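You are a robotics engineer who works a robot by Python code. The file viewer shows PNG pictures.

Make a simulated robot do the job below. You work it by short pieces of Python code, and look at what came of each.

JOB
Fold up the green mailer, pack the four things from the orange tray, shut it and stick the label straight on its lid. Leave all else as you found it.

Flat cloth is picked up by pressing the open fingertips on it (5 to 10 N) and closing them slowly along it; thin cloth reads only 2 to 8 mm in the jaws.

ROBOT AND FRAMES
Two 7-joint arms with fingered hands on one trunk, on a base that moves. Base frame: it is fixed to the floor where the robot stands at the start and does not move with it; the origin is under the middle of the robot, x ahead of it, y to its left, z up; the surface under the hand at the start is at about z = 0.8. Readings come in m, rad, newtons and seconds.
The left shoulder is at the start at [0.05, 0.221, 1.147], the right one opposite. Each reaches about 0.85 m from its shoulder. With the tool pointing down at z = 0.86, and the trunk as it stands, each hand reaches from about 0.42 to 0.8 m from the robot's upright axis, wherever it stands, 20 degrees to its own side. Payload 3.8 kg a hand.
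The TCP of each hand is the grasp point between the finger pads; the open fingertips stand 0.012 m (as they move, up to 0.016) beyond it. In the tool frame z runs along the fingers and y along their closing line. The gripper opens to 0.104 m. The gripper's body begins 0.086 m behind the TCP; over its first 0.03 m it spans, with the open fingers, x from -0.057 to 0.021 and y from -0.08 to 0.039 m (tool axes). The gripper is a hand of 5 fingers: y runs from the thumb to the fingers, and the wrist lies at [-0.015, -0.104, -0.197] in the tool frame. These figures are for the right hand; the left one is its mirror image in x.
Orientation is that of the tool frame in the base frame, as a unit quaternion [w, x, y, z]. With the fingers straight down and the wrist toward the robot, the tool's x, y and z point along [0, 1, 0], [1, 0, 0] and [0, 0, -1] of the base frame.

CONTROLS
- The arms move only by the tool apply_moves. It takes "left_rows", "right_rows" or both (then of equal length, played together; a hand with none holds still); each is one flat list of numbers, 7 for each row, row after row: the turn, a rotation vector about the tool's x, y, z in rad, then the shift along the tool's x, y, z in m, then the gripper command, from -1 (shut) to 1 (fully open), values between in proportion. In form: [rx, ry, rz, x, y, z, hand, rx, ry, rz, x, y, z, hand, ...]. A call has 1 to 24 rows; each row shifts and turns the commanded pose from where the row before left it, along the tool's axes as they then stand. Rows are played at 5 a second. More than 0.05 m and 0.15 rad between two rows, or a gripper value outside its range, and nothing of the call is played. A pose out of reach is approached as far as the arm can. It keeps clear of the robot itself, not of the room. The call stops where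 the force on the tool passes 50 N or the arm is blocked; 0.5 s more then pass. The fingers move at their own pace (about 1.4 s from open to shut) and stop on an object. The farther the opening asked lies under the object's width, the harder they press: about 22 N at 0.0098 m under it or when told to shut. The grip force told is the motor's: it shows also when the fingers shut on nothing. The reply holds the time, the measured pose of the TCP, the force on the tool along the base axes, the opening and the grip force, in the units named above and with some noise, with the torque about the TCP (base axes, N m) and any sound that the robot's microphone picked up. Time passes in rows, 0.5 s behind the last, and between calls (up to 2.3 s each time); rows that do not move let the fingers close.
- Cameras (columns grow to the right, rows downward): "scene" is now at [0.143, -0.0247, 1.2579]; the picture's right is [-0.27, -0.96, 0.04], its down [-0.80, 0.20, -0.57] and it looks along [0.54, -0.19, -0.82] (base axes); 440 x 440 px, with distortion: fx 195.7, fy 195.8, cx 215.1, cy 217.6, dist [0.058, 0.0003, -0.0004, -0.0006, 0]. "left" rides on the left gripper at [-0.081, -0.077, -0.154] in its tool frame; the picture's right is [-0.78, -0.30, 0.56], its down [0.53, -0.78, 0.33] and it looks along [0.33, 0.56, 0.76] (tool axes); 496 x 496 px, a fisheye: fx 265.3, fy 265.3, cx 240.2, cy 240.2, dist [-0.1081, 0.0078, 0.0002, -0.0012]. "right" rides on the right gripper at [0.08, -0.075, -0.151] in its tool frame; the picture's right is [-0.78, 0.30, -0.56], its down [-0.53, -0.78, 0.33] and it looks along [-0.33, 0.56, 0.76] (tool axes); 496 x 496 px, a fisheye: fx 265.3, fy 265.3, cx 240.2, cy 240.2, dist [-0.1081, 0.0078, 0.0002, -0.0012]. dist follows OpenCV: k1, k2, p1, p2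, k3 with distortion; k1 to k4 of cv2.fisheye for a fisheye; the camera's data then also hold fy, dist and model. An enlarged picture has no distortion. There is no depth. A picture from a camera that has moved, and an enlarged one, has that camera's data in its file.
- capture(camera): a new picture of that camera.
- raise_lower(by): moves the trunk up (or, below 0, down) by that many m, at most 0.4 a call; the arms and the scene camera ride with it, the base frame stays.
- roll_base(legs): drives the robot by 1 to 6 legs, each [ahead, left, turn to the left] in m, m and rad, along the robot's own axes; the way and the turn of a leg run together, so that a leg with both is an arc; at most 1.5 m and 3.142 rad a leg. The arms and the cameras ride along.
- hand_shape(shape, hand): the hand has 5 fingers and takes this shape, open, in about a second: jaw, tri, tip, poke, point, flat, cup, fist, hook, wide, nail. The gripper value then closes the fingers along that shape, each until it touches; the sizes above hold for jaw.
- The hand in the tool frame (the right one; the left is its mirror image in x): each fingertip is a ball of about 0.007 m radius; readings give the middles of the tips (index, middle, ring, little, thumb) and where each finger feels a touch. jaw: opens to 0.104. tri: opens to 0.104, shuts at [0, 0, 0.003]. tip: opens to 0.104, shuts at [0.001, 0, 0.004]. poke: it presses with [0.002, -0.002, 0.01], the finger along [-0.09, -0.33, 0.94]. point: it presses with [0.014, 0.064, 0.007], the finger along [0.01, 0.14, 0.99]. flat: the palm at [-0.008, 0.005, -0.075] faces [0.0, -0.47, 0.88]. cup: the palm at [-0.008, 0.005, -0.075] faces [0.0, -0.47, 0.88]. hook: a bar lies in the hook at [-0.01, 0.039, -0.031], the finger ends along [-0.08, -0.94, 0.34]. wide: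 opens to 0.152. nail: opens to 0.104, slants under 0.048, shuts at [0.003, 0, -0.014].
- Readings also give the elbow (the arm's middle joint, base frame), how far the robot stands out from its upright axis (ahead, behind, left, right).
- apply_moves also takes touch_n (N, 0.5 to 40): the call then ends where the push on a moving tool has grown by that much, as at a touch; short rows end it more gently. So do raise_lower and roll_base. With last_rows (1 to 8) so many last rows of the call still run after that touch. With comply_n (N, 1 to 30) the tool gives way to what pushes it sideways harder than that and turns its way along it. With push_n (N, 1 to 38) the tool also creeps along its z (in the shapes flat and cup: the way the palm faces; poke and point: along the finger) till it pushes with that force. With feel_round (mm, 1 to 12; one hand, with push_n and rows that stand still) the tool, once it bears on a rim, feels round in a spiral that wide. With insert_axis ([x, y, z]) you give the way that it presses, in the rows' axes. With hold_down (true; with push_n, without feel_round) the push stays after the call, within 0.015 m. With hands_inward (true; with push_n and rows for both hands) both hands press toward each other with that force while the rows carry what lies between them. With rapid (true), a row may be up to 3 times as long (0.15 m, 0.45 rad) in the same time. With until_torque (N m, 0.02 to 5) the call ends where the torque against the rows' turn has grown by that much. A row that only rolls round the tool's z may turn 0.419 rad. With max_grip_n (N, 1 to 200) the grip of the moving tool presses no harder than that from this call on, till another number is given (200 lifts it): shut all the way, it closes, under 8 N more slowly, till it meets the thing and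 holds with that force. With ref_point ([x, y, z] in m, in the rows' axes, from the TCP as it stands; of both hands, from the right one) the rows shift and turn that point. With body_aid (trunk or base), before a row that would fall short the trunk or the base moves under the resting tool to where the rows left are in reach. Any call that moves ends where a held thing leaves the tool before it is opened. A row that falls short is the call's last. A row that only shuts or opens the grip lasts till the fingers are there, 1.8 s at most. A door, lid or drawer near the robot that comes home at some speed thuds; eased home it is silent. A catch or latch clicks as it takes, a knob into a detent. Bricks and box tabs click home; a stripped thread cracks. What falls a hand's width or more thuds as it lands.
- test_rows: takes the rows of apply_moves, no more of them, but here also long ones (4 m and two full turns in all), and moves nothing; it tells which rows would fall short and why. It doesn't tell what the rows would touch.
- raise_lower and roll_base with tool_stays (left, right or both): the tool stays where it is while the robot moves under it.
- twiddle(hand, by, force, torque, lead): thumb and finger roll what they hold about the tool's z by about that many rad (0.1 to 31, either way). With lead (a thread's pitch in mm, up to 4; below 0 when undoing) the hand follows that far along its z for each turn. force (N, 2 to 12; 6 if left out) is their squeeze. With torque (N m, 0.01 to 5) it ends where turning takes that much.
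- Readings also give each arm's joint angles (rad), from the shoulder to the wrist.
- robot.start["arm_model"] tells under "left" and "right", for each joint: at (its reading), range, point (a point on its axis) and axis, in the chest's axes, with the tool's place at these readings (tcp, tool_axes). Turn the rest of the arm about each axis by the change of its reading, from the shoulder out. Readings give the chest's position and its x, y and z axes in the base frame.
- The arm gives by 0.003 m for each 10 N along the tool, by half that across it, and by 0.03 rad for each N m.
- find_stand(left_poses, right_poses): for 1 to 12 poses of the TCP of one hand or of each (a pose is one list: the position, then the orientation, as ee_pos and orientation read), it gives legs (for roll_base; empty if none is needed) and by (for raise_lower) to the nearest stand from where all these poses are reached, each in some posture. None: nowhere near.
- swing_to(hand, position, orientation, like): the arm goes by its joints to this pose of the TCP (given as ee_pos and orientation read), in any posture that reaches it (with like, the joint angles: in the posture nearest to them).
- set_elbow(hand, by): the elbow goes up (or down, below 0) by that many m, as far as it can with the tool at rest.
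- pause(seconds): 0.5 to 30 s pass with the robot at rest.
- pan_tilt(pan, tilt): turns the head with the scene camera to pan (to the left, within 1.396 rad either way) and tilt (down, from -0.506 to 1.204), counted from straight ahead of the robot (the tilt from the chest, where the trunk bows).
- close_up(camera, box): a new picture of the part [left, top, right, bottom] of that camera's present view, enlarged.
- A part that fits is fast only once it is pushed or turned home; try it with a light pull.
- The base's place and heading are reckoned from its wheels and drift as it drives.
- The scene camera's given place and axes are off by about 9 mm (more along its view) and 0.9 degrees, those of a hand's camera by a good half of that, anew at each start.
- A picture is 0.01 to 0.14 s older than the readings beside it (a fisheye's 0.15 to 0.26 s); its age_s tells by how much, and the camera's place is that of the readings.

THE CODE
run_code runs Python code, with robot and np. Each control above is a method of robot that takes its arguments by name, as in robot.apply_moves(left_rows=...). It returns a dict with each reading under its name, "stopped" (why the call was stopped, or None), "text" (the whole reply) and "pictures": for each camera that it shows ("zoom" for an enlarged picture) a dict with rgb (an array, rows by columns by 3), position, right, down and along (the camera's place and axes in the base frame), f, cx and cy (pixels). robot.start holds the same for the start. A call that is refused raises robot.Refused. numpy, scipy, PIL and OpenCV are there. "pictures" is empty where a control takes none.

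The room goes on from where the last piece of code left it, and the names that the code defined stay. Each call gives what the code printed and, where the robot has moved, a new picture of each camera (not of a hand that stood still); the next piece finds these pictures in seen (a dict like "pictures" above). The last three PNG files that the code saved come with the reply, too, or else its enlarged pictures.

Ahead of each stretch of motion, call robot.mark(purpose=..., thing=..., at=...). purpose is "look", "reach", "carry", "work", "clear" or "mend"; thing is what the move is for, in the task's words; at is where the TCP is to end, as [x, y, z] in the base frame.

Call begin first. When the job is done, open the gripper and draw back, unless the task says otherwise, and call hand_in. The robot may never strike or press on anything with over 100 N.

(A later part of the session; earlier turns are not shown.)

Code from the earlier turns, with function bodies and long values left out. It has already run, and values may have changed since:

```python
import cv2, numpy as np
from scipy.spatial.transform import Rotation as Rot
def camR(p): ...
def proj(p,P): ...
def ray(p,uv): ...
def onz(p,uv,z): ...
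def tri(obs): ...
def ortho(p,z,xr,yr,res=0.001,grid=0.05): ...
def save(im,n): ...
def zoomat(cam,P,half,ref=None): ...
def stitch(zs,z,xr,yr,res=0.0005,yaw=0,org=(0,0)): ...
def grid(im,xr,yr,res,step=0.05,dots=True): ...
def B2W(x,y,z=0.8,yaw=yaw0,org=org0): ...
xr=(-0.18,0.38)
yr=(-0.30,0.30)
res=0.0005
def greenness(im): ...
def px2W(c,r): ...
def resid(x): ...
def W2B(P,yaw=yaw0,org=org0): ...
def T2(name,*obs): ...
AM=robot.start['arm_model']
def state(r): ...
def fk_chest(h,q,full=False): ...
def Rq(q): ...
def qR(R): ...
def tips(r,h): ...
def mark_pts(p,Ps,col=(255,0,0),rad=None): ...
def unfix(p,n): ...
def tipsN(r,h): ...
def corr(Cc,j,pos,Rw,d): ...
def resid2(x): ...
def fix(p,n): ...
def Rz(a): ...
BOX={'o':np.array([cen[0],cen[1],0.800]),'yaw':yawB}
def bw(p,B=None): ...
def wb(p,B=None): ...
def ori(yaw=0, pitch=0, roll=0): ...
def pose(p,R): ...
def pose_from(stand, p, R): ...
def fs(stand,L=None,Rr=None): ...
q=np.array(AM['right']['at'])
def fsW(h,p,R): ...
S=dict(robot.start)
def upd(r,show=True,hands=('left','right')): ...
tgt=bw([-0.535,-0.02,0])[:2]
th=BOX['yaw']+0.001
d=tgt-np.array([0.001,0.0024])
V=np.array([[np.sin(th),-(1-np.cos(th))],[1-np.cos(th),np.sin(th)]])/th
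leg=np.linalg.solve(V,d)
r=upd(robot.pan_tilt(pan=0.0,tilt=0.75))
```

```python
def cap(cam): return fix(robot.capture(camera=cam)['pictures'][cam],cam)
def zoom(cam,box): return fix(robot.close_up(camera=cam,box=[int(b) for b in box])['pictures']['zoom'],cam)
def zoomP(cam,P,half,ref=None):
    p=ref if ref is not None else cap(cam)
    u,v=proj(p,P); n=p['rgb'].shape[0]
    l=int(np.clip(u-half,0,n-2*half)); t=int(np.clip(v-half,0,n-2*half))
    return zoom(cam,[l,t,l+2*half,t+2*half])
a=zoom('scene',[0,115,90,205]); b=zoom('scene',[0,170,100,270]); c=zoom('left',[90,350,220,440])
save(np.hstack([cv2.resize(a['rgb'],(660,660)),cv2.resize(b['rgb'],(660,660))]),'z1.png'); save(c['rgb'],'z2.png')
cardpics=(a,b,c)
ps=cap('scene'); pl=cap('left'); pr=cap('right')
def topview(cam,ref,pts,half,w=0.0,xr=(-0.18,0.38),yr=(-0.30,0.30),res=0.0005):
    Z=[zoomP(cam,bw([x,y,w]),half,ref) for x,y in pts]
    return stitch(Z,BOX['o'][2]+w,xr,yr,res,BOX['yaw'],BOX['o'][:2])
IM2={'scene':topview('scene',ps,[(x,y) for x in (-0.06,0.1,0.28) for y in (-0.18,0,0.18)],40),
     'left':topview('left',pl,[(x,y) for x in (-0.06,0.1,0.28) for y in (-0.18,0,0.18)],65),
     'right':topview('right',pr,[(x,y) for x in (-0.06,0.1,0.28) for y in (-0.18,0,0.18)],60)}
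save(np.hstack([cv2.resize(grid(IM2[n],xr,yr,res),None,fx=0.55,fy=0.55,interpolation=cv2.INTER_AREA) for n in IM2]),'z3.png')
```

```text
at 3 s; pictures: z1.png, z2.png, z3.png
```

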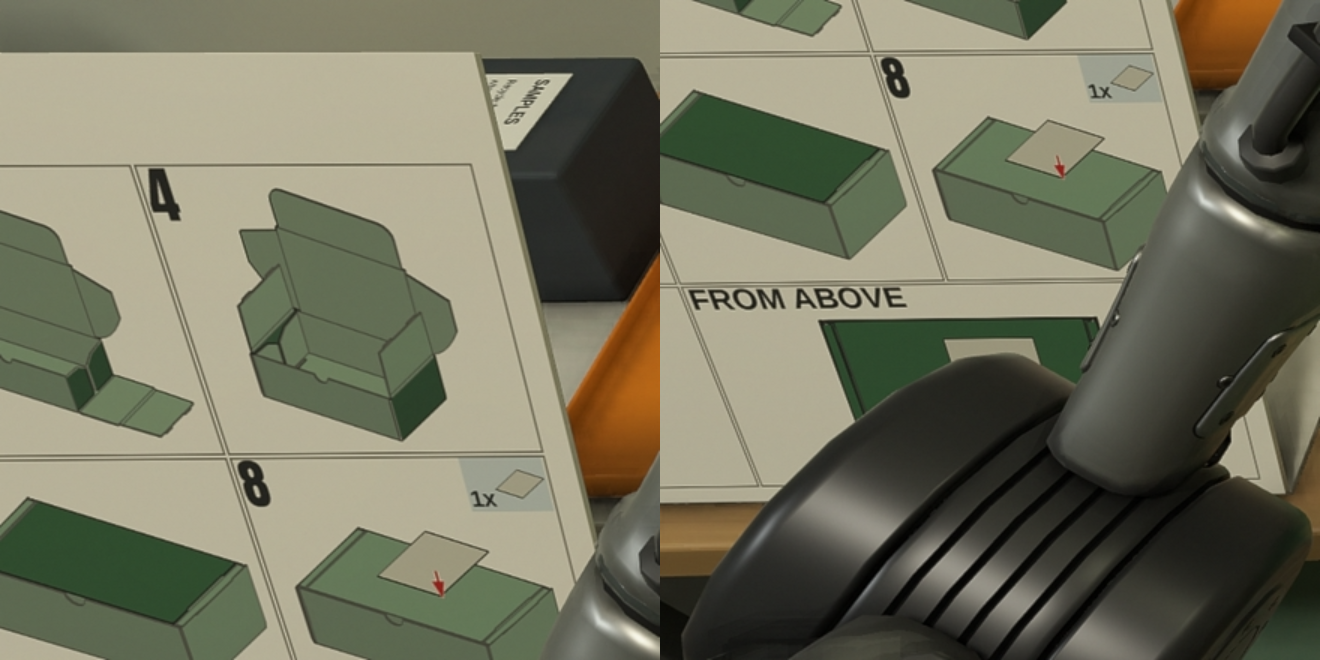

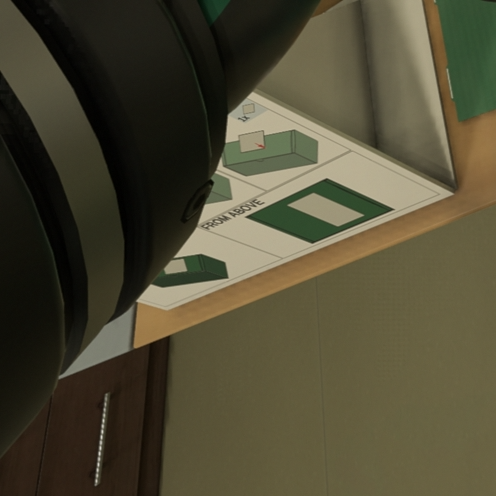

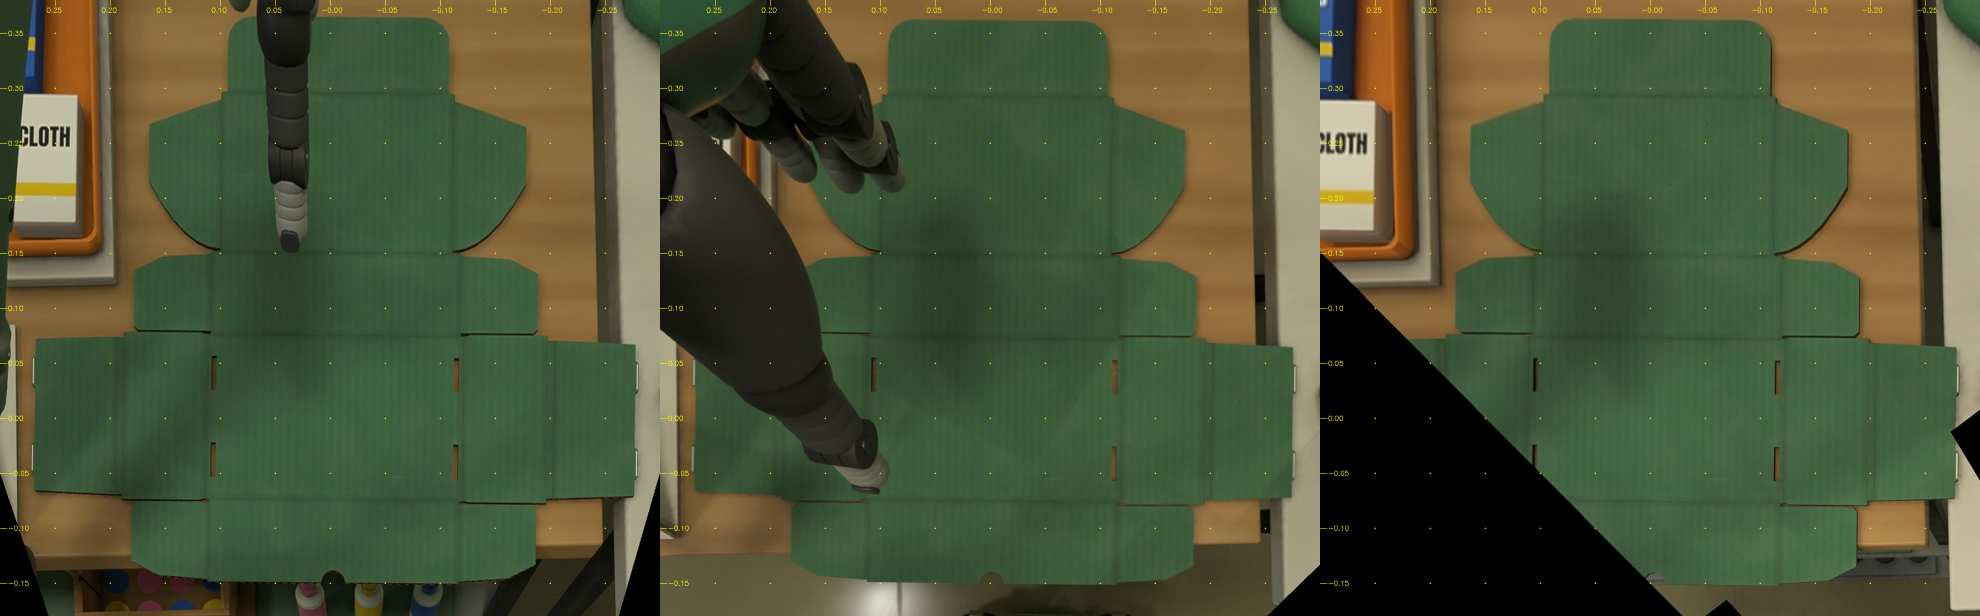

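```python
lib=r'''
def Rv(v): return Rot.from_rotvec(np.asarray(v,float)).as_matrix()
rad=np.radians
ANG0=dict(fw=0,bw=0,lid=0,tuck=0,wL=0,wR=0,efL=0,efR=0,ebL=0,ebR=0,oL=0,oR=0,sL=0,sR=0,iL=0,iR=0,tilt=0)
DM=dict(hu=0.0755,hv=0.1165,ec=0.1135,fh=0.074,bh=0.0765,ll=0.1445,lw=0.1058,tl=0.069,ow=0.076,st=0.0068,iw=0.0725)
def box_panels(A):
    """outlines of the inner faces in the box frame; hinges 1 mm under the inner face"""
    a=dict(ANG0); a.update(A); D=DM; out={}
    def hinge(T,p,ax,deg):
        R=Rv(np.array(ax,float)*rad(deg)); p=np.array([p[0],p[1],-0.001]); M=np.eye(4); M[:3,:3]=R; M[:3,3]=p-R@p; return T@M
    def put(n,T,pts):
        P=np.array([[x,y,0,1] for x,y in pts]); out[n]=((P@T.T)[:,:3],T)
    hu,hv,ec=D['hu'],D['hv'],D['ec']; T0=hinge(np.eye(4),(a.get('pivot',-0.05),0),(0,-1,0),a['tilt'])
    put('base',T0,[(-hu,-hv),(hu,-hv),(hu,hv),(-hu,hv)])
    Tf=hinge(T0,(-hu,0),(0,1,0),a['fw']); ft=-hu-D['fh']; put('fw',Tf,[(-hu,-ec),(ft,-ec),(ft,ec),(-hu,ec)])
    Tb=hinge(T0,(hu,0),(0,-1,0),a['bw']); bt=hu+D['bh']; put('bw',Tb,[(hu,-ec),(bt,-ec),(bt,ec),(hu,ec)])
    Tl=hinge(Tb,(bt,0),(0,-1,0),a['lid']); lt=bt+D['ll']; lw=D['lw']; put('lid',Tl,[(bt,-lw),(lt,-lw),(lt,lw),(bt,lw)])
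    Tt=hinge(Tl,(lt,0),(0,-1,0),a['tuck']); tt=lt+D['tl']
    put('tuck',Tt,[(lt,-0.1),(tt-0.02,-0.1),(tt-0.006,-0.094),(tt,-0.08),(tt,0.08),(tt-0.006,0.094),(tt-0.02,0.1),(lt,0.1)])
    for s,n in ((1,'L'),(-1,'R')):
        ax=(s,0,0)
        put('w'+n,hinge(Tl,(0,s*lw),ax,a['w'+n]),[(bt+0.002,s*lw),(bt+0.005,s*0.120),(bt+0.016,s*0.137),(bt+0.036,s*0.156),(0.213,s*0.1715),(0.2652,s*0.1715),(lt-0.007,s*lw)])
        e=[(0.0795,ec),(0.0795,0.179),(0.0835,0.183),(0.1322,0.183),(0.145,0.159),(0.1485,ec)]
        put('ef'+n,hinge(Tf,(0,s*ec),ax,a['ef'+n]),[(-x,s*y) for x,y in e])
        put('eb'+n,hinge(Tb,(0,s*ec),ax,a['eb'+n]),[(x,s*y) for x,y in e])
        To=hinge(T0,(0,s*hv),ax,a['o'+n]); v1=hv+D['ow']; v2=v1+D['st']; v3=v2+D['iw']
        put('o'+n,To,[(-0.076,s*hv),(-0.076,s*v1),(0.076,s*v1),(0.076,s*hv)])
        Ts=hinge(To,(0,s*v1),ax,a['s'+n]); put('s'+n,Ts,[(-0.072,s*v1),(-0.072,s*v2),(0.072,s*v2),(0.072,s*v1)])
        Ti=hinge(Ts,(0,s*v2),ax,a['i'+n])
        put('i'+n,Ti,[(-0.072,s*v2),(-0.069,s*v3),(-0.054,s*v3),(-0.052,s*(v3+0.003)),(-0.027,s*(v3+0.003)),(-0.025,s*v3),(0.025,s*v3),(0.027,s*(v3+0.003)),(0.052,s*(v3+0.003)),(0.054,s*v3),(0.069,s*v3),(0.072,s*v2)])
    return out
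def overlay(p,A,B=None,scale=1,col=(255,60,60),only=None,im=None):
    if im is None: im=cv2.resize(p['rgb'],None,fx=scale,fy=scale,interpolation=cv2.INTER_CUBIC) if scale!=1 else p['rgb'].copy()
    for n,(P,T) in box_panels(A).items():
        if only and n not in only: continue
        Q=np.vstack([np.linspace(P[i],P[(i+1)%len(P)],6) for i in range(len(P))])
        uv=(proj(p,bw(Q,B))+0.5)*scale-0.5
        if np.abs(uv).max()<2e4: cv2.polylines(im,[np.round(uv*8).astype(np.int32)],True,col,1,cv2.LINE_AA,3)
    return im
def cur(h):
    return wb(S[h+'_ee_pos']), Rz(BOX['yaw']).T@Rq(S[h+'_orientation'])
GR={'left':1.0,'right':1.0}
def gv(width): return float(np.clip(width/0.052-1,-1,1))
def densify(W,sm=0.0,n=400):
    """W: list of (pos,R,grip); returns a dense path, its corners rounded"""
    from scipy.spatial.transform import Slerp
    from scipy.ndimage import uniform_filter1d
    P=np.array([w[0] for w in W],float); Rs=Rot.from_matrix(np.array([w[1] for w in W])); G=np.array([w[2] for w in W],float)
    L=[max(np.linalg.norm(P[i+1]-P[i]),0.25*(Rs[i].inv()*Rs[i+1]).magnitude(),0.01*abs(G[i+1]-G[i]),1e-5) for i in range(len(W)-1)]
    s=np.concatenate([[0],np.cumsum(L)]); t=np.linspace(0,s[-1],n); t[-1]=s[-1]
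    p=np.stack([np.interp(t,s,P[:,k]) for k in range(3)],1); q=Slerp(s,Rs)(np.clip(t,0,s[-1])).as_quat(); g=np.interp(t,s,G)
    for i in range(1,n):
        if q[i]@q[i-1]<0: q[i]=-q[i]
    k=min(int(sm/s[-1]*n),n//2)
    if k>1:
        k|=1
        def f(x):
            e=np.concatenate([2*x[0]-x[k:0:-1],x,2*x[-1]-x[-2:-k-2:-1]]); return uniform_filter1d(e,k,axis=0)[k:-k]
        p=f(p); q=f(q); q/=np.linalg.norm(q,axis=1)[:,None]
    return p,Rot.from_quat(q),g
def plan(W,step=0.03,rstep=0.12,sm=0.0,nrows=None,ease=True):
    p,R,g=densify(W,sm)
    c=np.maximum(np.linalg.norm(np.diff(p,axis=0),axis=1)/step,(R[:-1].inv()*R[1:]).magnitude()/rstep)
    c=np.maximum(c,np.abs(np.diff(g))/0.6)+1e-9
    s=np.concatenate([[0],np.cumsum(c)]); N=nrows or int(np.ceil(s[-1]+(1 if ease else 0)))
    wts=np.ones(N)
    if ease and N>2: wts[0]=wts[-1]=0.5
    t=np.cumsum(wts)/wts.sum()*s[-1]; x=np.interp(t,s,np.arange(len(p))); out=[(p[0],R[0].as_matrix(),g[0])]
    for xi in x:
        i=min(int(xi),len(p)-2); f=xi-i
        out.append((p[i]*(1-f)+p[i+1]*f,(R[i]*Rot.from_rotvec((R[i].inv()*R[i+1]).as_rotvec()*f)).as_matrix(),g[i]*(1-f)+g[i+1]*f))
    return out
def rows_of(path):
    rows=[]
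    for (p0,R0_,g0),(p1,R1,g1) in zip(path[:-1],path[1:]):
        rows+=list(Rot.from_matrix(R0_.T@R1).as_rotvec())+list(R0_.T@(p1-p0))+[float(np.clip(g1,-1,1))]
    return [float(x) for x in rows]
def here(h):
    p,R=cur(h); return (p,R,GR[h])
def play(left=None,right=None,show=True,**kw):
    paths={h:p for h,p in (('left',left),('right',right)) if p is not None}
    n=max(len(p) for p in paths.values())
    for h in paths: paths[h]=paths[h]+[paths[h][-1]]*(n-len(paths[h]))
    nc=int(np.ceil((n-1)/24)); cuts=np.linspace(0,n-1,nc+1).round().astype(int)
    for a,b in zip(cuts[:-1],cuts[1:]):
        r=robot.apply_moves(**{h+'_rows':rows_of(p[a:b+1]) for h,p in paths.items()},**kw)
        for h,p in paths.items(): GR[h]=p[b][2]
        upd(r,show and (b==n-1 or bool(r['stopped'])))
        if r['stopped']: break
    if show:
        for h,p in paths.items():
            c,Rc_=cur(h); print('  err',h,(c-p[-1][0])*1000,'mm',round(np.degrees(Rot.from_matrix(Rc_.T@p[-1][1]).magnitude()),1),'deg')
    return r
def test(left=None,right=None):
    paths={h:p for h,p in (('left',left),('right',right)) if p is not None}
    n=max(len(p) for p in paths.values())
    for h in paths: paths[h]=paths[h]+[paths[h][-1]]*(n-len(paths[h]))
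    idx=np.unique(np.linspace(0,n-1,min(n,25)).round().astype(int))
    r=robot.test_rows(**{h+'_rows':rows_of([p[i] for i in idx]) for h,p in paths.items()}); print('TEST',n-1,'rows:',r['text']); return r
def mark(purpose,thing,pbox): robot.mark(purpose=purpose,thing=thing,at=[round(float(x),3) for x in bw(pbox)])
def chest():
    R=np.array(S['chest axes']).T; u,s,vt=np.linalg.svd(R); return wb(S['chest position']),Rz(BOX['yaw']).T@(u@vt)
def arm_pts(h,q,ch=None):
    pc,Rc=ch or chest(); P,A,pts,axs=fk_chest(h,q,True); return Rc@P+pc,Rc@A,pts@Rc.T+pc,axs@Rc.T
def ik(h,p,R,q0,ch=None,it=60):
    q=np.array(q0,float); lo,hi=np.array(AM[h]['range']).T; ch=ch or chest()
    for i in range(it):
        P,A,pts,axs=arm_pts(h,q,ch); e=np.concatenate([p-P,0.2*Rot.from_matrix(R@A.T).as_rotvec()])
        if np.linalg.norm(e)<2e-4: break
        J=np.vstack([np.cross(axs,P-pts).T,0.2*axs.T]); free=np.ones(7,bool)
        for k in range(3):
            Jf=J*free; dq=Jf.T@np.linalg.solve(Jf@Jf.T+1e-4*np.eye(6),e); bad=((q<=lo+1e-6)&(dq<0))|((q>=hi-1e-6)&(dq>0))
            if not bad.any(): break
            free&=~bad
        q=np.clip(q+dq*min(1,0.3/max(np.abs(dq).max(),1e-9)),lo,hi)
    return q,np.linalg.norm(e)
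def arm_follow(h,path,q0=None,ch=None):
    q=np.array(S[h+'_joint angles'] if q0 is None else q0); out=[]
    for p,R,g in path:
        q,e=ik(h,p,R,q,ch); out.append((q,e,arm_pts(h,q,ch)[2]))
    return out
'''
open('lib.py','w').write(lib); exec(lib)
BOX={'o':bw([-0.0005,-0.004,0]),'yaw':BOX['yaw']-rad(0.45)}
z=[zoomP(c,bw([0.06,0,0]),h_,p_) for c,p_,h_ in (('scene',ps,95),('left',pl,150))]
save(overlay(z[0],{},scale=2),'z1.png'); save(overlay(pl,{},scale=2),'z2.png')
print(cur('left'),cur('right'),chest())
```

```text
(array([-0.0168,  0.0132,  0.215 ]), array([[-0.0002,  1.    ,  0.    ],
       [ 1.    ,  0.0002,  0.    ],
       [ 0.    ,  0.    , -1.    ]])) (array([-0.1004, -0.3864,  0.2118]), array([[-0.0002,  1.    ,  0.0005],
       [ 1.    ,  0.0002, -0.0028],
       [-0.0028,  0.0005, -1.    ]])) (array([-0.5226, -0.0221,  0.3523]), array([[ 0.99  ,  0.0002,  0.141 ],
       [-0.0002,  1.    , -0.0001],
       [-0.141 ,  0.0001,  0.99  ]]))
at 3 s; pictures: z1.png, z2.png
```

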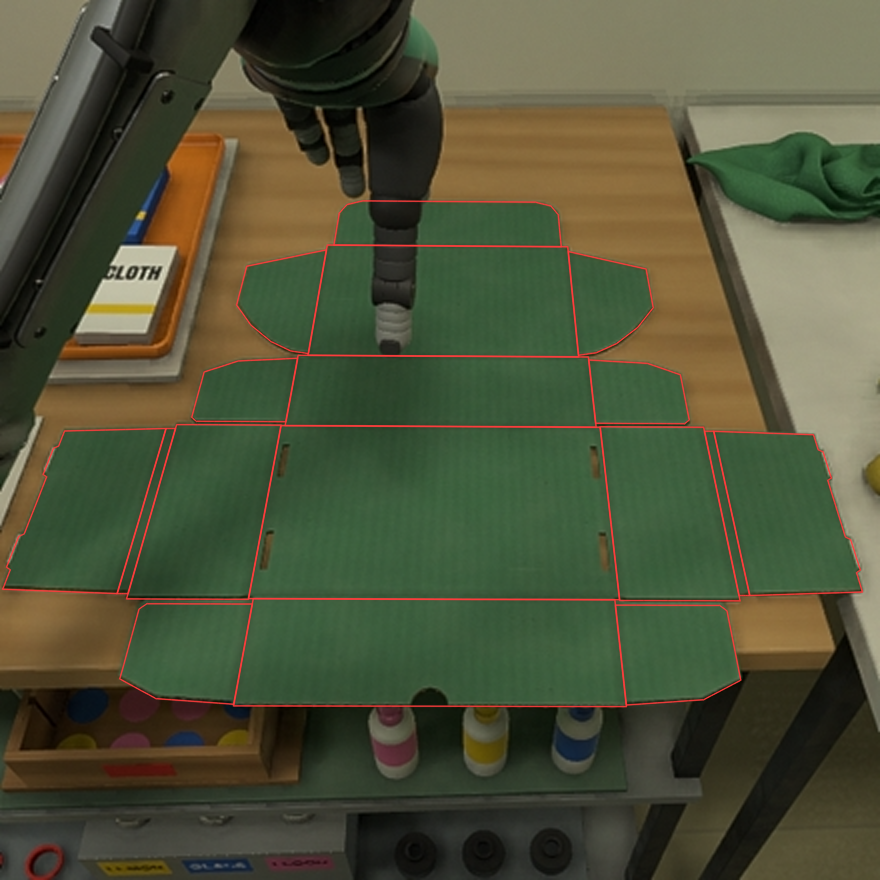

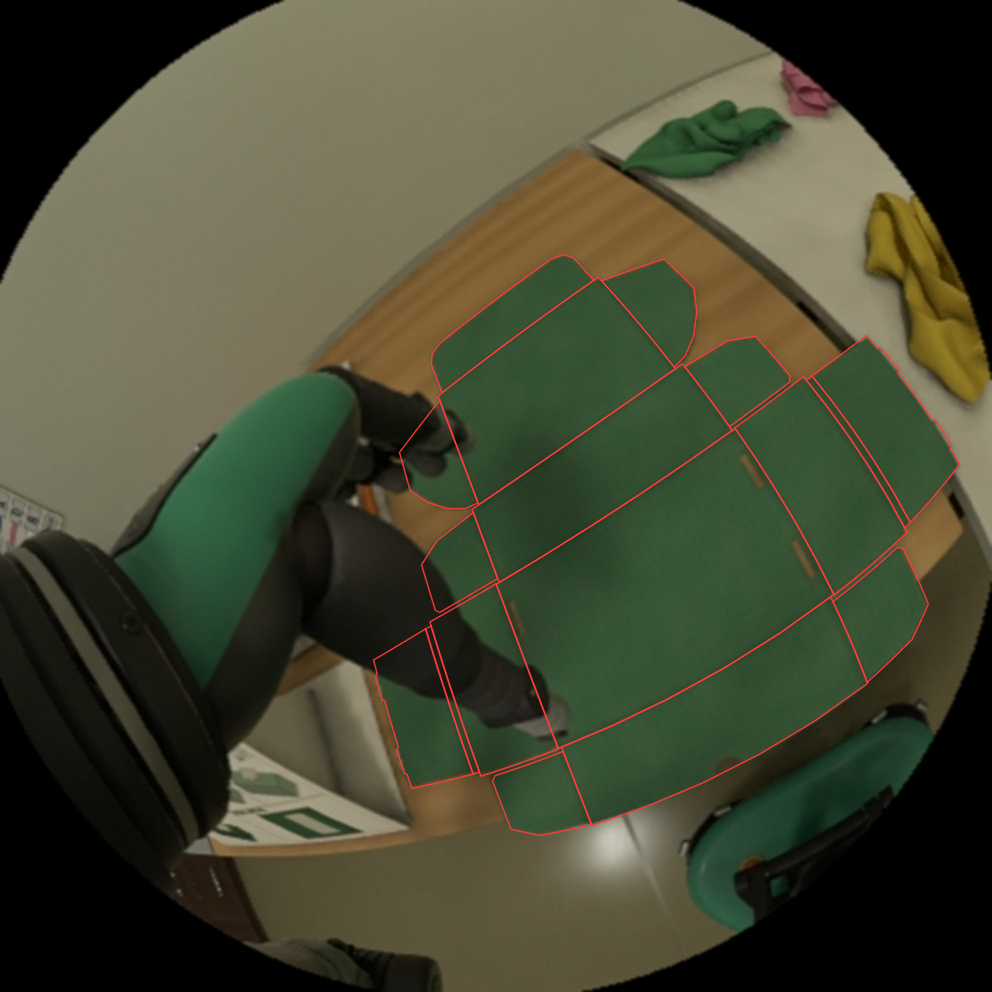

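```python
TAB={'o':BOX['o'].copy(),'yaw':BOX['yaw']}
for uv in ((820,650),(800,651),(60,669),(110,668)): print('edge',wb(onz(z[0],(uv[0]/2,uv[1]/2),0.798)))
a,b,c=cardpics
print('card top right', [wb(onz(a,(475/1.5,52/1.5),zz)) for zz in (1.04,1.06,1.08,1.1)])
print('card foot', wb(onz(b,(622/1.5,491/1.5),0.80)), wb(onz(c,(455,190),0.80)),wb(onz(c,(162,311),0.80)))
pathL=plan([here('left'),(np.array([-0.07,0.0,0.08]),ori(-15,0),-1),(np.array([-0.075,0.0,0.022]),ori(-15,0),-1)],sm=0.04)
test(left=pathL+plan([pathL[-1],(np.array([-0.148,0.0,0.011]),ori(-15,0),-1)])[1:])
for q,e,pts in arm_follow('left',pathL+plan([pathL[-1],(np.array([-0.148,0.0,0.011]),ori(-15,0),-1)])[1:]): print(q,round(e,4),pts[3])
```

```text
edge [-0.111  -0.2362 -0.002 ]
edge [-0.1117 -0.2238 -0.002 ]
edge [-0.1252  0.2201 -0.002 ]
edge [-0.1245  0.1907 -0.002 ]
card top right [array([0.0889, 0.3247, 0.24  ]), array([0.0489, 0.2959, 0.26  ]), array([0.009 , 0.2671, 0.28  ]), array([-0.0309,  0.2382,  0.3   ])]
card foot [-0.108   0.2907  0.    ] [-0.1096  0.2881  0.    ] [-0.119   0.7233  0.    ]
TEST 12 rows: every row is in reach
left fingertips at the last pose, as now bent (base frame): [[0.376, -0.138, 0.807], [0.386, -0.124, 0.806], [0.397, -0.111, 0.81], [0.404, -0.097, 0.829], [0.285, -0.064, 0.808]]
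[ 1.0166  0.1488 -0.626   1.9184  0.2794 -2.0065  0.7166] 0.0 [-0.2442  0.2251  0.1787]
[ 0.9768  0.1663 -0.6358  1.9476  0.2819 -1.9806  0.7096] 0.0 [-0.2515  0.23    0.1695]
[ 0.8991  0.2028 -0.6565  1.9991  0.2848 -1.9229  0.6944] 0.0 [-0.2671  0.2401  0.1527]
[ 0.8242  0.2411 -0.6786  2.0412  0.2854 -1.8577  0.6775] 0.0 [-0.2836  0.2507  0.1381]
[ 0.7528  0.2805 -0.7019  2.0738  0.2836 -1.7857  0.659 ] 0.0 [-0.3006  0.2615  0.1258]
[ 0.6853  0.32   -0.7264  2.0963  0.2792 -1.7078  0.6393] 0.0 [-0.3176  0.2722  0.1159]
[ 0.6253  0.3529 -0.7521  2.0962  0.2586 -1.6279  0.6337] 0.0 [-0.3333  0.281   0.1083]
[ 0.5741  0.3754 -0.7769  2.0739  0.2232 -1.5503  0.6442] 0.0 [-0.3469  0.2868  0.1022]
[ 0.5505  0.3848 -0.789   2.0592  0.2054 -1.5113  0.6501] 0.0 [-0.3532  0.2891  0.0997]
[ 0.5251  0.3982 -0.799   2.097   0.1885 -1.5202  0.6659] 0.0 [-0.3602  0.2927  0.0974]
[ 0.4746  0.4246 -0.8218  2.1692  0.1512 -1.5362  0.6972] 0.0 [-0.3742  0.2996  0.0936]
[ 0.4245  0.4507 -0.8486  2.2367  0.109  -1.55    0.7285] 0.0 [-0.3882  0.3062  0.0907]
[ 0.3997  0.4637 -0.8637  2.2686  0.0859 -1.556   0.7441] 0.0 [-0.3953  0.3095  0.0896]
at 3 s; pictures: scene
```

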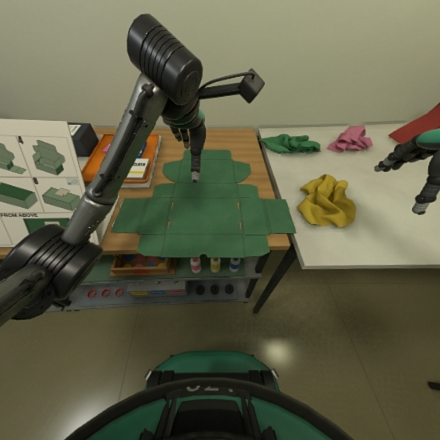

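```python
mark('reach','green mailer',cur('right')[0])
r=upd(robot.hand_shape(shape='flat',hand='right'),hands=('right',)); print(S['right_fingertips'])
ps=cap('scene'); pr=cap('right')
a=zoom('scene',[360,120,440,220]); b=zoom('right',[170,120,400,350])
save(np.hstack([cv2.resize(mark_pts(a,tips(S,'right'),rad=0.007),(496,496)),mark_pts(b,tips(S,'right'),rad=0.007)]),'z1.png')
```

```text
t 4.2 stopped: None
  right box [-0.1003 -0.3863  0.2118] F [ 0.4244 -0.2644  0.    ] w 0.0 gf 0.1 q [0.569, 2.044, -0.417, 2.234, 1.588, -0.785, 0.606]
[[0.0113, 0.0903, -0.0167], [-0.0097, 0.1029, -0.0158], [-0.0319, 0.0936, -0.0189], [-0.0527, 0.0728, -0.0322], [0.0483, 0.0528, -0.0464]]
at 4 s; pictures: scene, right, z1.png
```

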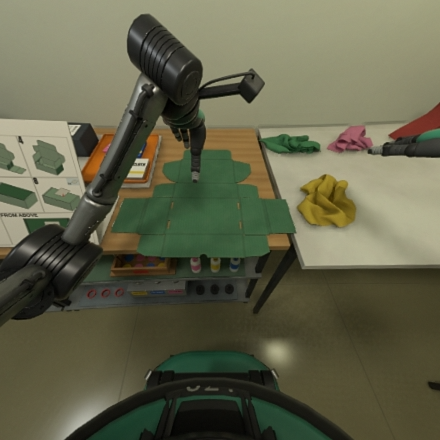

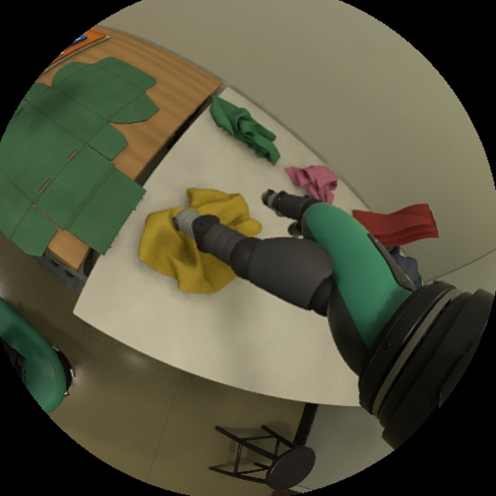

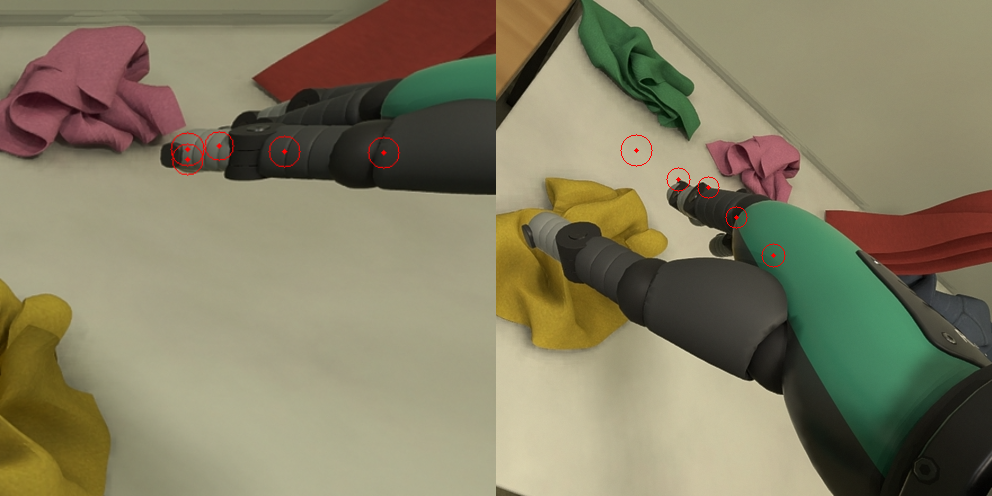

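```python
r=robot.capture(camera='right'); print(r['text']); print([k_ for k_ in r])
pr=fix(r['pictures']['right'],'right')
a=zoom('scene',[360,120,440,220]); b=zoom('right',[170,120,400,350])
save(np.hstack([cv2.resize(mark_pts(a,tips(S,'right'),rad=0.007),(496,496)),mark_pts(b,tips(S,'right'),rad=0.007)]),'z1.png')
```

```text
taken
['stopped', 'text', 'taken', 'pictures']
at 4 s; pictures: z1.png
```

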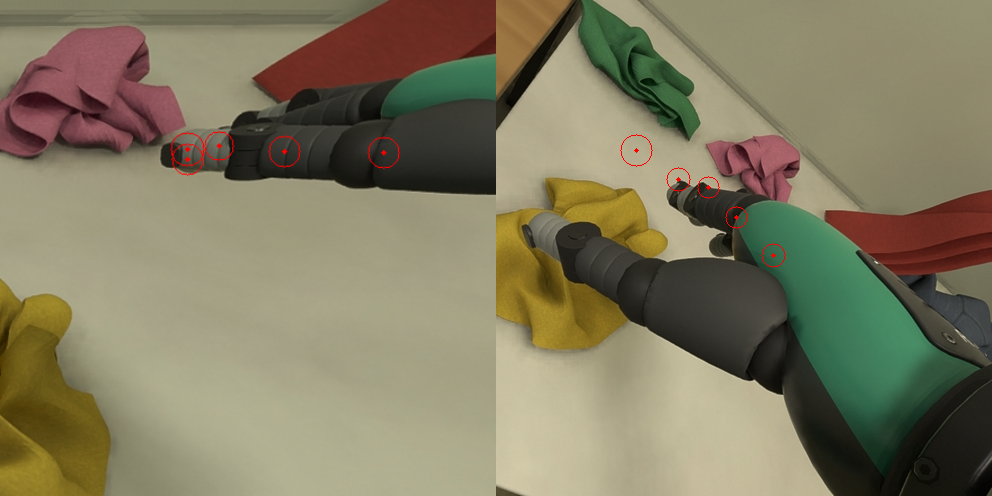

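```python
MID=np.array([-0.010,0.106,-0.020])
def at_tip(p,R,tip=None): return np.asarray(p,float)-R@(MID if tip is None else tip)
Rr_=ori(65,0)
pathR=plan([here('right'),(at_tip([0.11,-0.25,0.10],Rr_),Rr_,1.0)],step=0.035,rstep=0.13)
pathL=plan([here('left'),(np.array([-0.07,0.0,0.08]),ori(-15,0),-1),(np.array([-0.075,0.0,0.022]),ori(-15,0),-1)],sm=0.04,nrows=len(pathR)-1)
print(len(pathR),len(pathL))
test(left=pathL,right=pathR)
mark('reach','green mailer',[-0.075,0,0.011])
r=play(left=pathL,right=pathR)
print(S['left_fingertips'],S['right_fingertips'])
print(wb(tips(S,'left')))
```

```text
11 11
TEST 10 rows: every row is in reach
left fingertips at the last pose, as now bent (base frame): [[0.444, -0.164, 0.818], [0.454, -0.151, 0.817], [0.465, -0.138, 0.821], [0.472, -0.124, 0.84], [0.353, -0.09, 0.819]]
right fingertips at the last pose, as now bent (base frame): [[0.457, -0.42, 0.899], [0.481, -0.426, 0.897], [0.49, -0.448, 0.9], [0.488, -0.479, 0.913], [0.405, -0.419, 0.927]]
t 7.0 stopped: None
  left box [-0.0761 -0.0013  0.021 ] F [ 0.0209  0.2226 -0.1   ] w 0.0001 gf 0.0 q [0.609, 0.436, -0.852, 2.059, 0.244, -1.494, 0.719]
  right box [ 0.0563 -0.3416  0.0802] F [ 0.1141  0.2588 -0.4   ] w 0.0 gf 0.1 q [1.009, 0.768, -0.513, 1.161, 1.473, -1.473, -1.045]
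  | left joints allow a turn about the tool's z of: [3.84, -0.873]
  | right joints allow a turn about the tool's z of: [3.665, -0.698]
  err left [-1.0878 -1.3494 -1.    ] mm 0.1 deg
  err right [0.1855 0.2504 0.2   ] mm 0.5 deg
[[-0.006, 0.005, 0.0046], [0.0111, 0.0039, 0.0034], [0.0273, 0.0038, 0.0009], [0.043, 0.0079, -0.0123], [-0.0006, -0.0096, 0.0031]] [[0.0126, 0.0966, -0.0252], [-0.0101, 0.1062, -0.0192], [-0.0332, 0.0982, -0.0232], [-0.054, 0.0747, -0.0363], [0.041, 0.0555, -0.0472]]
[[-0.0728 -0.0084  0.0164]
 [-0.0695  0.0084  0.0176]
 [-0.0654  0.024   0.0202]
 [-0.0574  0.0381  0.0334]
 [-0.0855  0.0006  0.0179]]
at 7 s; pictures: scene, right, left
```

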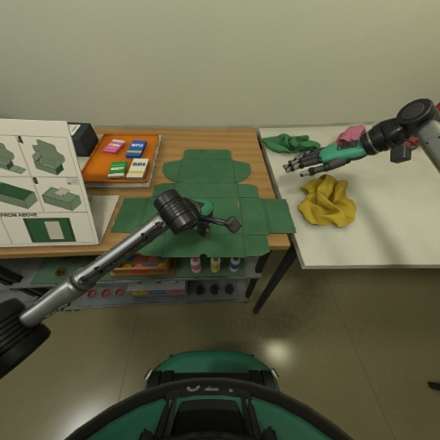

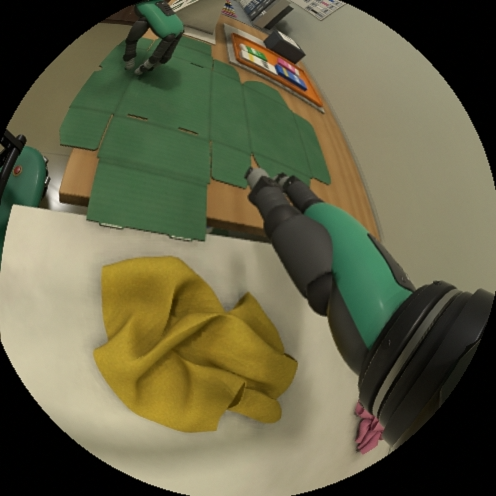

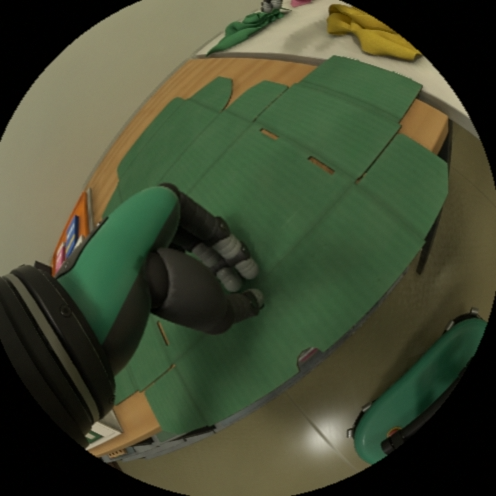

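```python
ps=cap('scene'); pl=cap('left'); pr=cap('right')
KEEP={'tray_s':zoom('scene',[80,120,165,200]),'label_s':zoom('scene',[55,108,110,163]),'card_s':[zoom('scene',[0,115,90,205]),zoom('scene',[0,160,100,260]),zoom('scene',[20,160,115,255])],'label_r':zoom('right',[255,20,320,75]),'tray_r':zoom('right',[220,20,330,115])}
# rectify the card
o=np.array([-0.109,0.29,0.0]); e1=np.array([-0.023,1,0]); e1/=np.linalg.norm(e1); e2=np.array([0.149,0.004,0.264]); L=np.linalg.norm(e2); e2/=L
aa,bb=np.meshgrid(np.arange(0.43,0,-0.0005),np.arange(L,0,-0.0005)); P_=bw(o+aa[...,None]*e1+bb[...,None]*e2)
acc=np.zeros(aa.shape+(3,)); W=np.zeros(aa.shape)
for p in KEEP['card_s']:
    uv=proj(p,P_).astype(np.float32); w=np.clip(np.minimum(np.minimum(uv[...,0],439-uv[...,0]),np.minimum(uv[...,1],439-uv[...,1])),0,40)
    acc+=cv2.remap(p['rgb'],uv[...,0],uv[...,1],cv2.INTER_CUBIC)*w[...,None]; W+=w
save((acc/np.maximum(W,1e-9)[...,None]).astype(np.uint8),'z1.png')
save(np.hstack([cv2.resize(KEEP['tray_s']['rgb'],(660,660)),cv2.resize(KEEP['label_s']['rgb'],(660,660))]),'z2.png')
save(np.hstack([KEEP['label_r']['rgb'],overlay(pl,{})]),'z3.png')
```

```text
at 7 s; pictures: z1.png, z2.png, z3.png
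```

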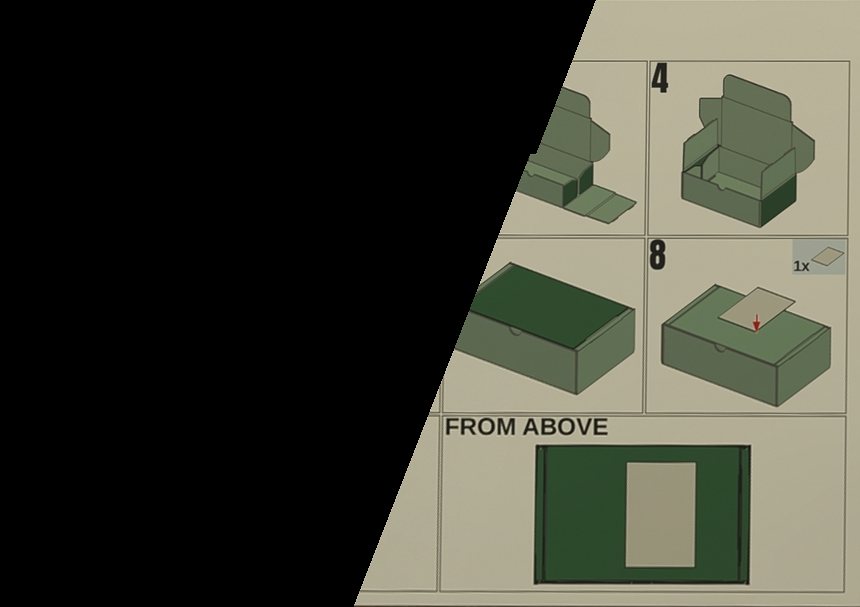

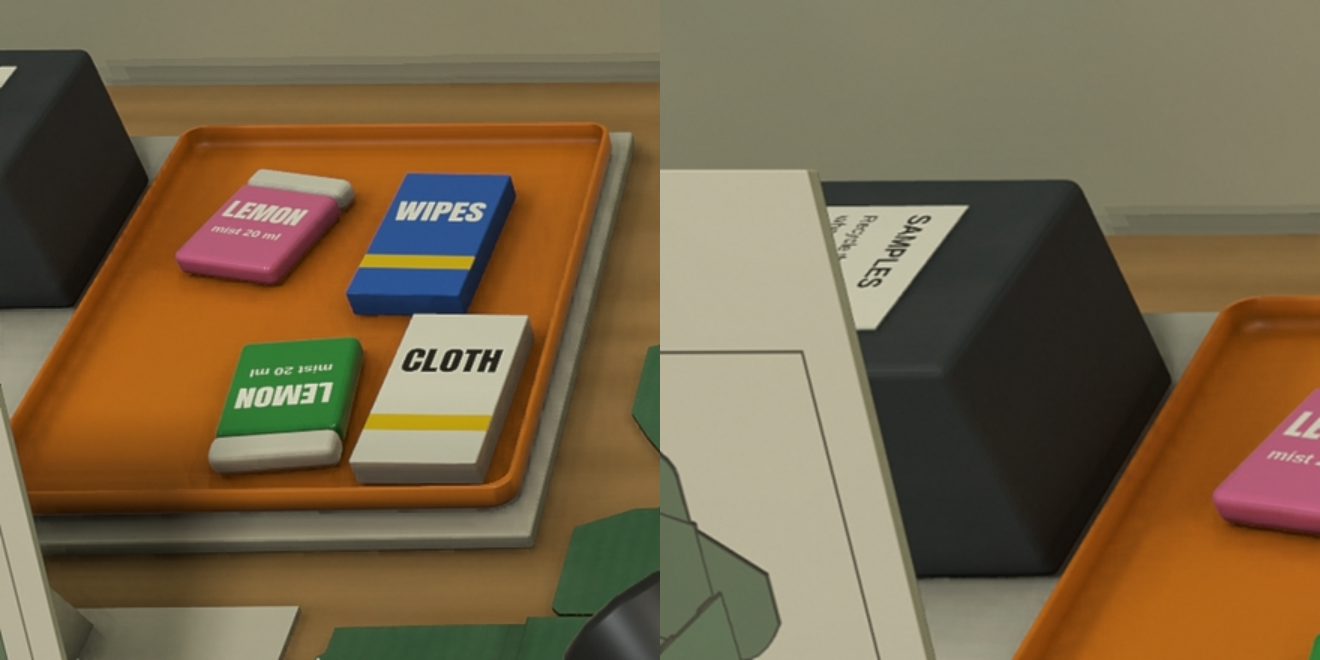

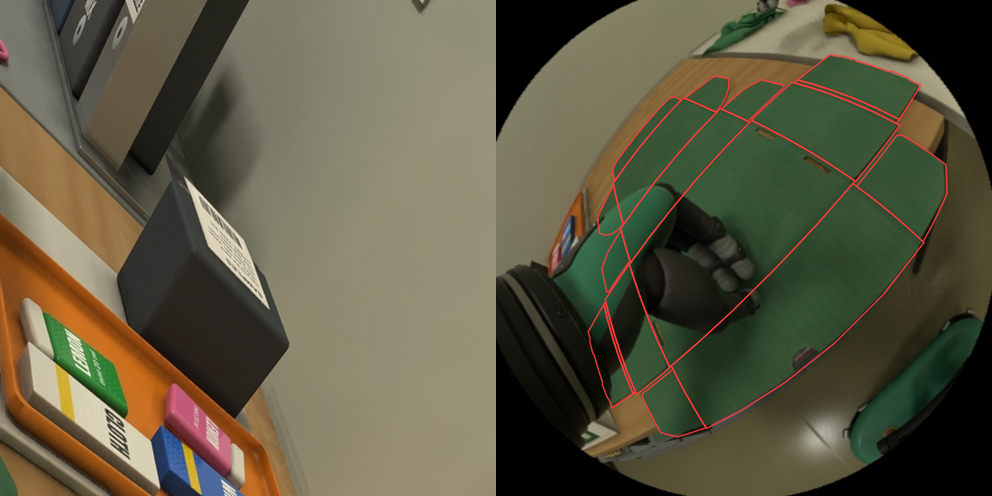

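```python
p,R,g=here('left')
path=plan([(p,R,g),(p+[0.0045,0,-0.006],R,g)],nrows=1,ease=False)
path+=plan([path[-1],(p+[0.0045,0,-0.016],R,g)],nrows=5,ease=False)[1:]
mark('reach','green mailer',p+[0.0045,0,-0.011])
r=play(left=path,touch_n=3.0); print(r['text']); print(wb(tips(S,'left')))
```

```text
t 8.2 stopped: stopped in row 3 (left hand): the force on the tool changed by as much as was asked; the commanded pose now lies on the row's line, as far along as the tool got
  left box [-0.0712 -0.001   0.0149] F [-0.2323  0.8752  0.6   ] w 0.0001 gf 21.8 q [0.609, 0.433, -0.852, 2.037, 0.243, -1.475, 0.712]
  right box [ 0.0564 -0.3418  0.08  ] F [-0.0723  0.1865 -0.1   ] w 0.0 gf 0.0 q [1.007, 0.768, -0.511, 1.162, 1.473, -1.471, -1.044]
  | left joints allow a turn about the tool's z of: [3.84, -1.047]
  | stopped in row 3 (left hand): the force on the tool changed by as much as was asked; the commanded pose now lies on the row's line, as far along as the tool got
  err left [0.3882 0.3945 9.9   ] mm 0.0 deg
time_s: 8.2
left_ee_pos: [0.4043, -0.1263, 0.8149]
left_orientation: [0.0, 0.892, 0.453, 0.001]
left_ft_force: [0.1, 0.9, 0.6]
left_torque: [0.0, 0.02, 0.02]
left_gripper_width: 0.0001
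left_finger_force: 21.8
left_shape: jaw
left_fingertips: [[-0.0066, 0.0033, 0.0041], [0.0107, 0.0021, 0.0023], [0.0271, 0.0036, -0.0002], [0.0423, 0.0062, -0.0121], [0.0012, -0.001, 0.0013]]
left_joint angles: [0.609, 0.433, -0.852, 2.037, 0.243, -1.475, 0.712]
left_elbow: [0.2592, 0.2551, 0.9086]
right_ee_pos: [0.4, -0.4902, 0.88]
right_orientation: [-0.001, 0.394, 0.919, 0.003]
right_ft_force: [0.0, 0.2, -0.1]
right_torque: [0.01, -0.02, 0.01]
right_gripper_width: 0.0
right_finger_force: 0.0
right_shape: flat
right_fingertips: [[0.0126, 0.0966, -0.0252], [-0.0101, 0.1062, -0.0192], [-0.0332, 0.0982, -0.0232], [-0.054, 0.0747, -0.0363], [0.041, 0.0555, -0.0472]]
right_joint angles: [1.007, 0.768, -0.511, 1.162, 1.473, -1.471, -1.044]
right_elbow: [0.032, -0.4491, 1.0227]
left joints allow a turn about the tool's z of: [3.84, -1.047]
trunk travel left (down, up): [-0.224, 0.232]
robot x, y, heading: [-0.0371, 0.0216, -0.366]
stands out: [0.682, 0.368, 0.391, 0.481]
chest position: [-0.0247, 0.0166, 1.151]
chest axes: [[0.9228, -0.3582, -0.1417], [0.3619, 0.9322, 0.0001], [0.132, -0.0513, 0.9899]]
head pan, tilt: [-0.002, 0.749]
stopped in row 3 (left hand): the force on the tool changed by as much as was asked; the commanded pose now lies on the row's line, as far along as the tool got
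[[-0.0697 -0.0082  0.0108]
 [-0.0664  0.0088  0.0126]
 [-0.0607  0.0243  0.0152]
 [-0.0543  0.0383  0.0271]
 [-0.0719  0.0005  0.0136]]
at 8 s; pictures: scene, left
```

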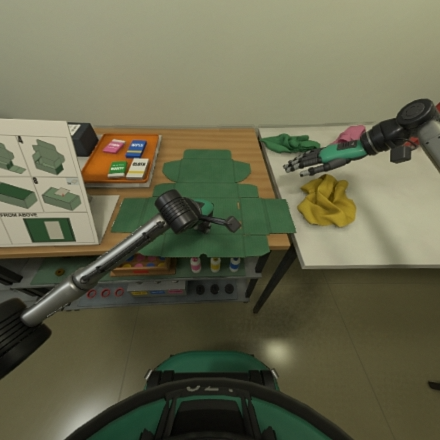

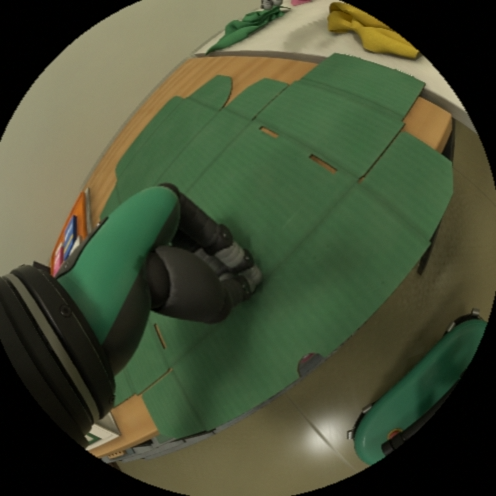

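```python
p,R,g=here('left')
path=[(p,R,g)]*3+plan([(p,R,g),(p+[-0.04,0,0],R,g)],nrows=5)[1:]
mark('work','green mailer',p+[-0.073,0,-0.01])
r=play(left=path,push_n=4.0); print(S['left_fingertips']); print(wb(tips(S,'left')))
ps=cap('scene'); z=zoomP('scene',bw([0.03,0,0]),95,ps)
B1={'o':bw([-0.04,0,0]),'yaw':BOX['yaw']}
save(overlay(z,{},B1,scale=2),'z1.png')
```

```text
t 10.0 stopped: None
  left box [-0.1103 -0.0015  0.015 ] F [ 2.4071 -0.6752  2.7   ] w 0.0001 gf 22.0 q [0.534, 0.471, -0.88, 2.168, 0.182, -1.518, 0.764]
  right box [ 0.0564 -0.3417  0.0802] F [-0.078 -0.352  0.   ] w 0.0 gf 0.0 q [1.007, 0.768, -0.511, 1.162, 1.473, -1.471, -1.044]
  | left joints allow a turn about the tool's z of: [4.014, -1.047]
  err left [ 0.8656 -0.5932  0.1   ] mm 0.3 deg
[[-0.0066, 0.0033, 0.0041], [0.0107, 0.0021, 0.0023], [0.0271, 0.0036, -0.0002], [0.0423, 0.0062, -0.0121], [0.0012, -0.001, 0.0013]]
[[-0.1088 -0.0088  0.0109]
 [-0.1056  0.0083  0.0127]
 [-0.0999  0.0237  0.0153]
 [-0.0936  0.0378  0.0272]
 [-0.111  -0.0001  0.0137]]
at 10 s; pictures: scene, left, z1.png
```

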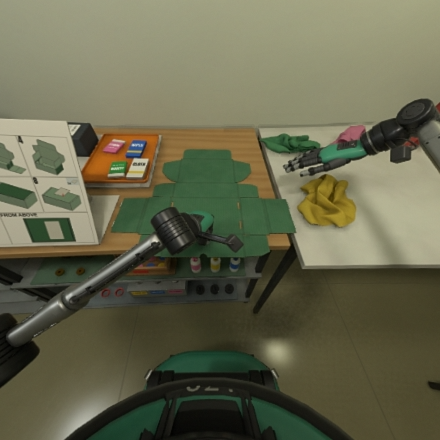

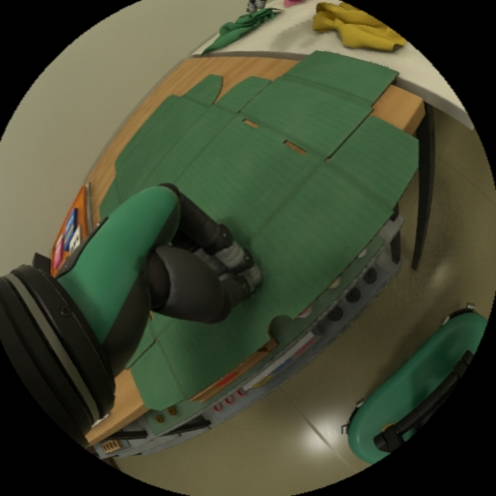

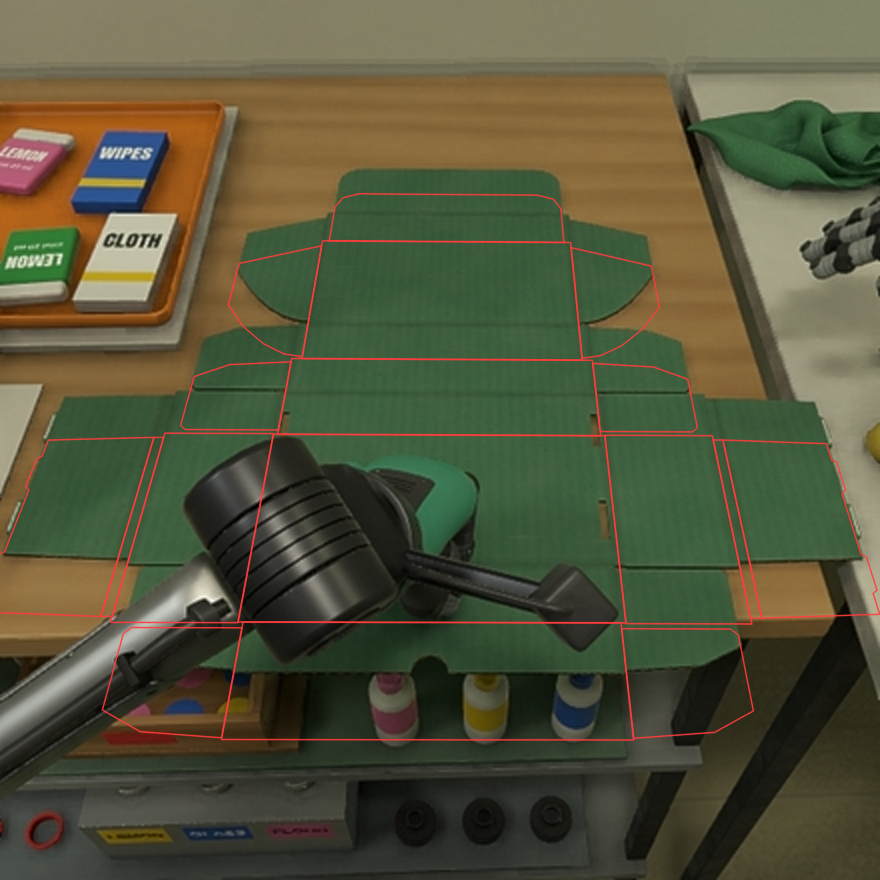

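```python
pl=cap('left'); pr=cap('right'); T=tips(S,'left')
a=zoomP('left',T[0],30,pl); b=zoomP('right',T[0],22,pr)
T0=T[0].copy(); T0[2]=0.8
save(np.hstack([mark_pts(a,np.vstack([T,T0]),rad=0.007),mark_pts(b,np.vstack([T,T0]),rad=0.007)]),'z1.png')
save(np.hstack([a['rgb'],b['rgb']]),'z2.png')
save(np.hstack([overlay(pl,{},scale=1.5),overlay(pr,{},scale=1.5)]),'z3.png')
```

```text
at 10 s; pictures: z1.png, z2.png, z3.png
```

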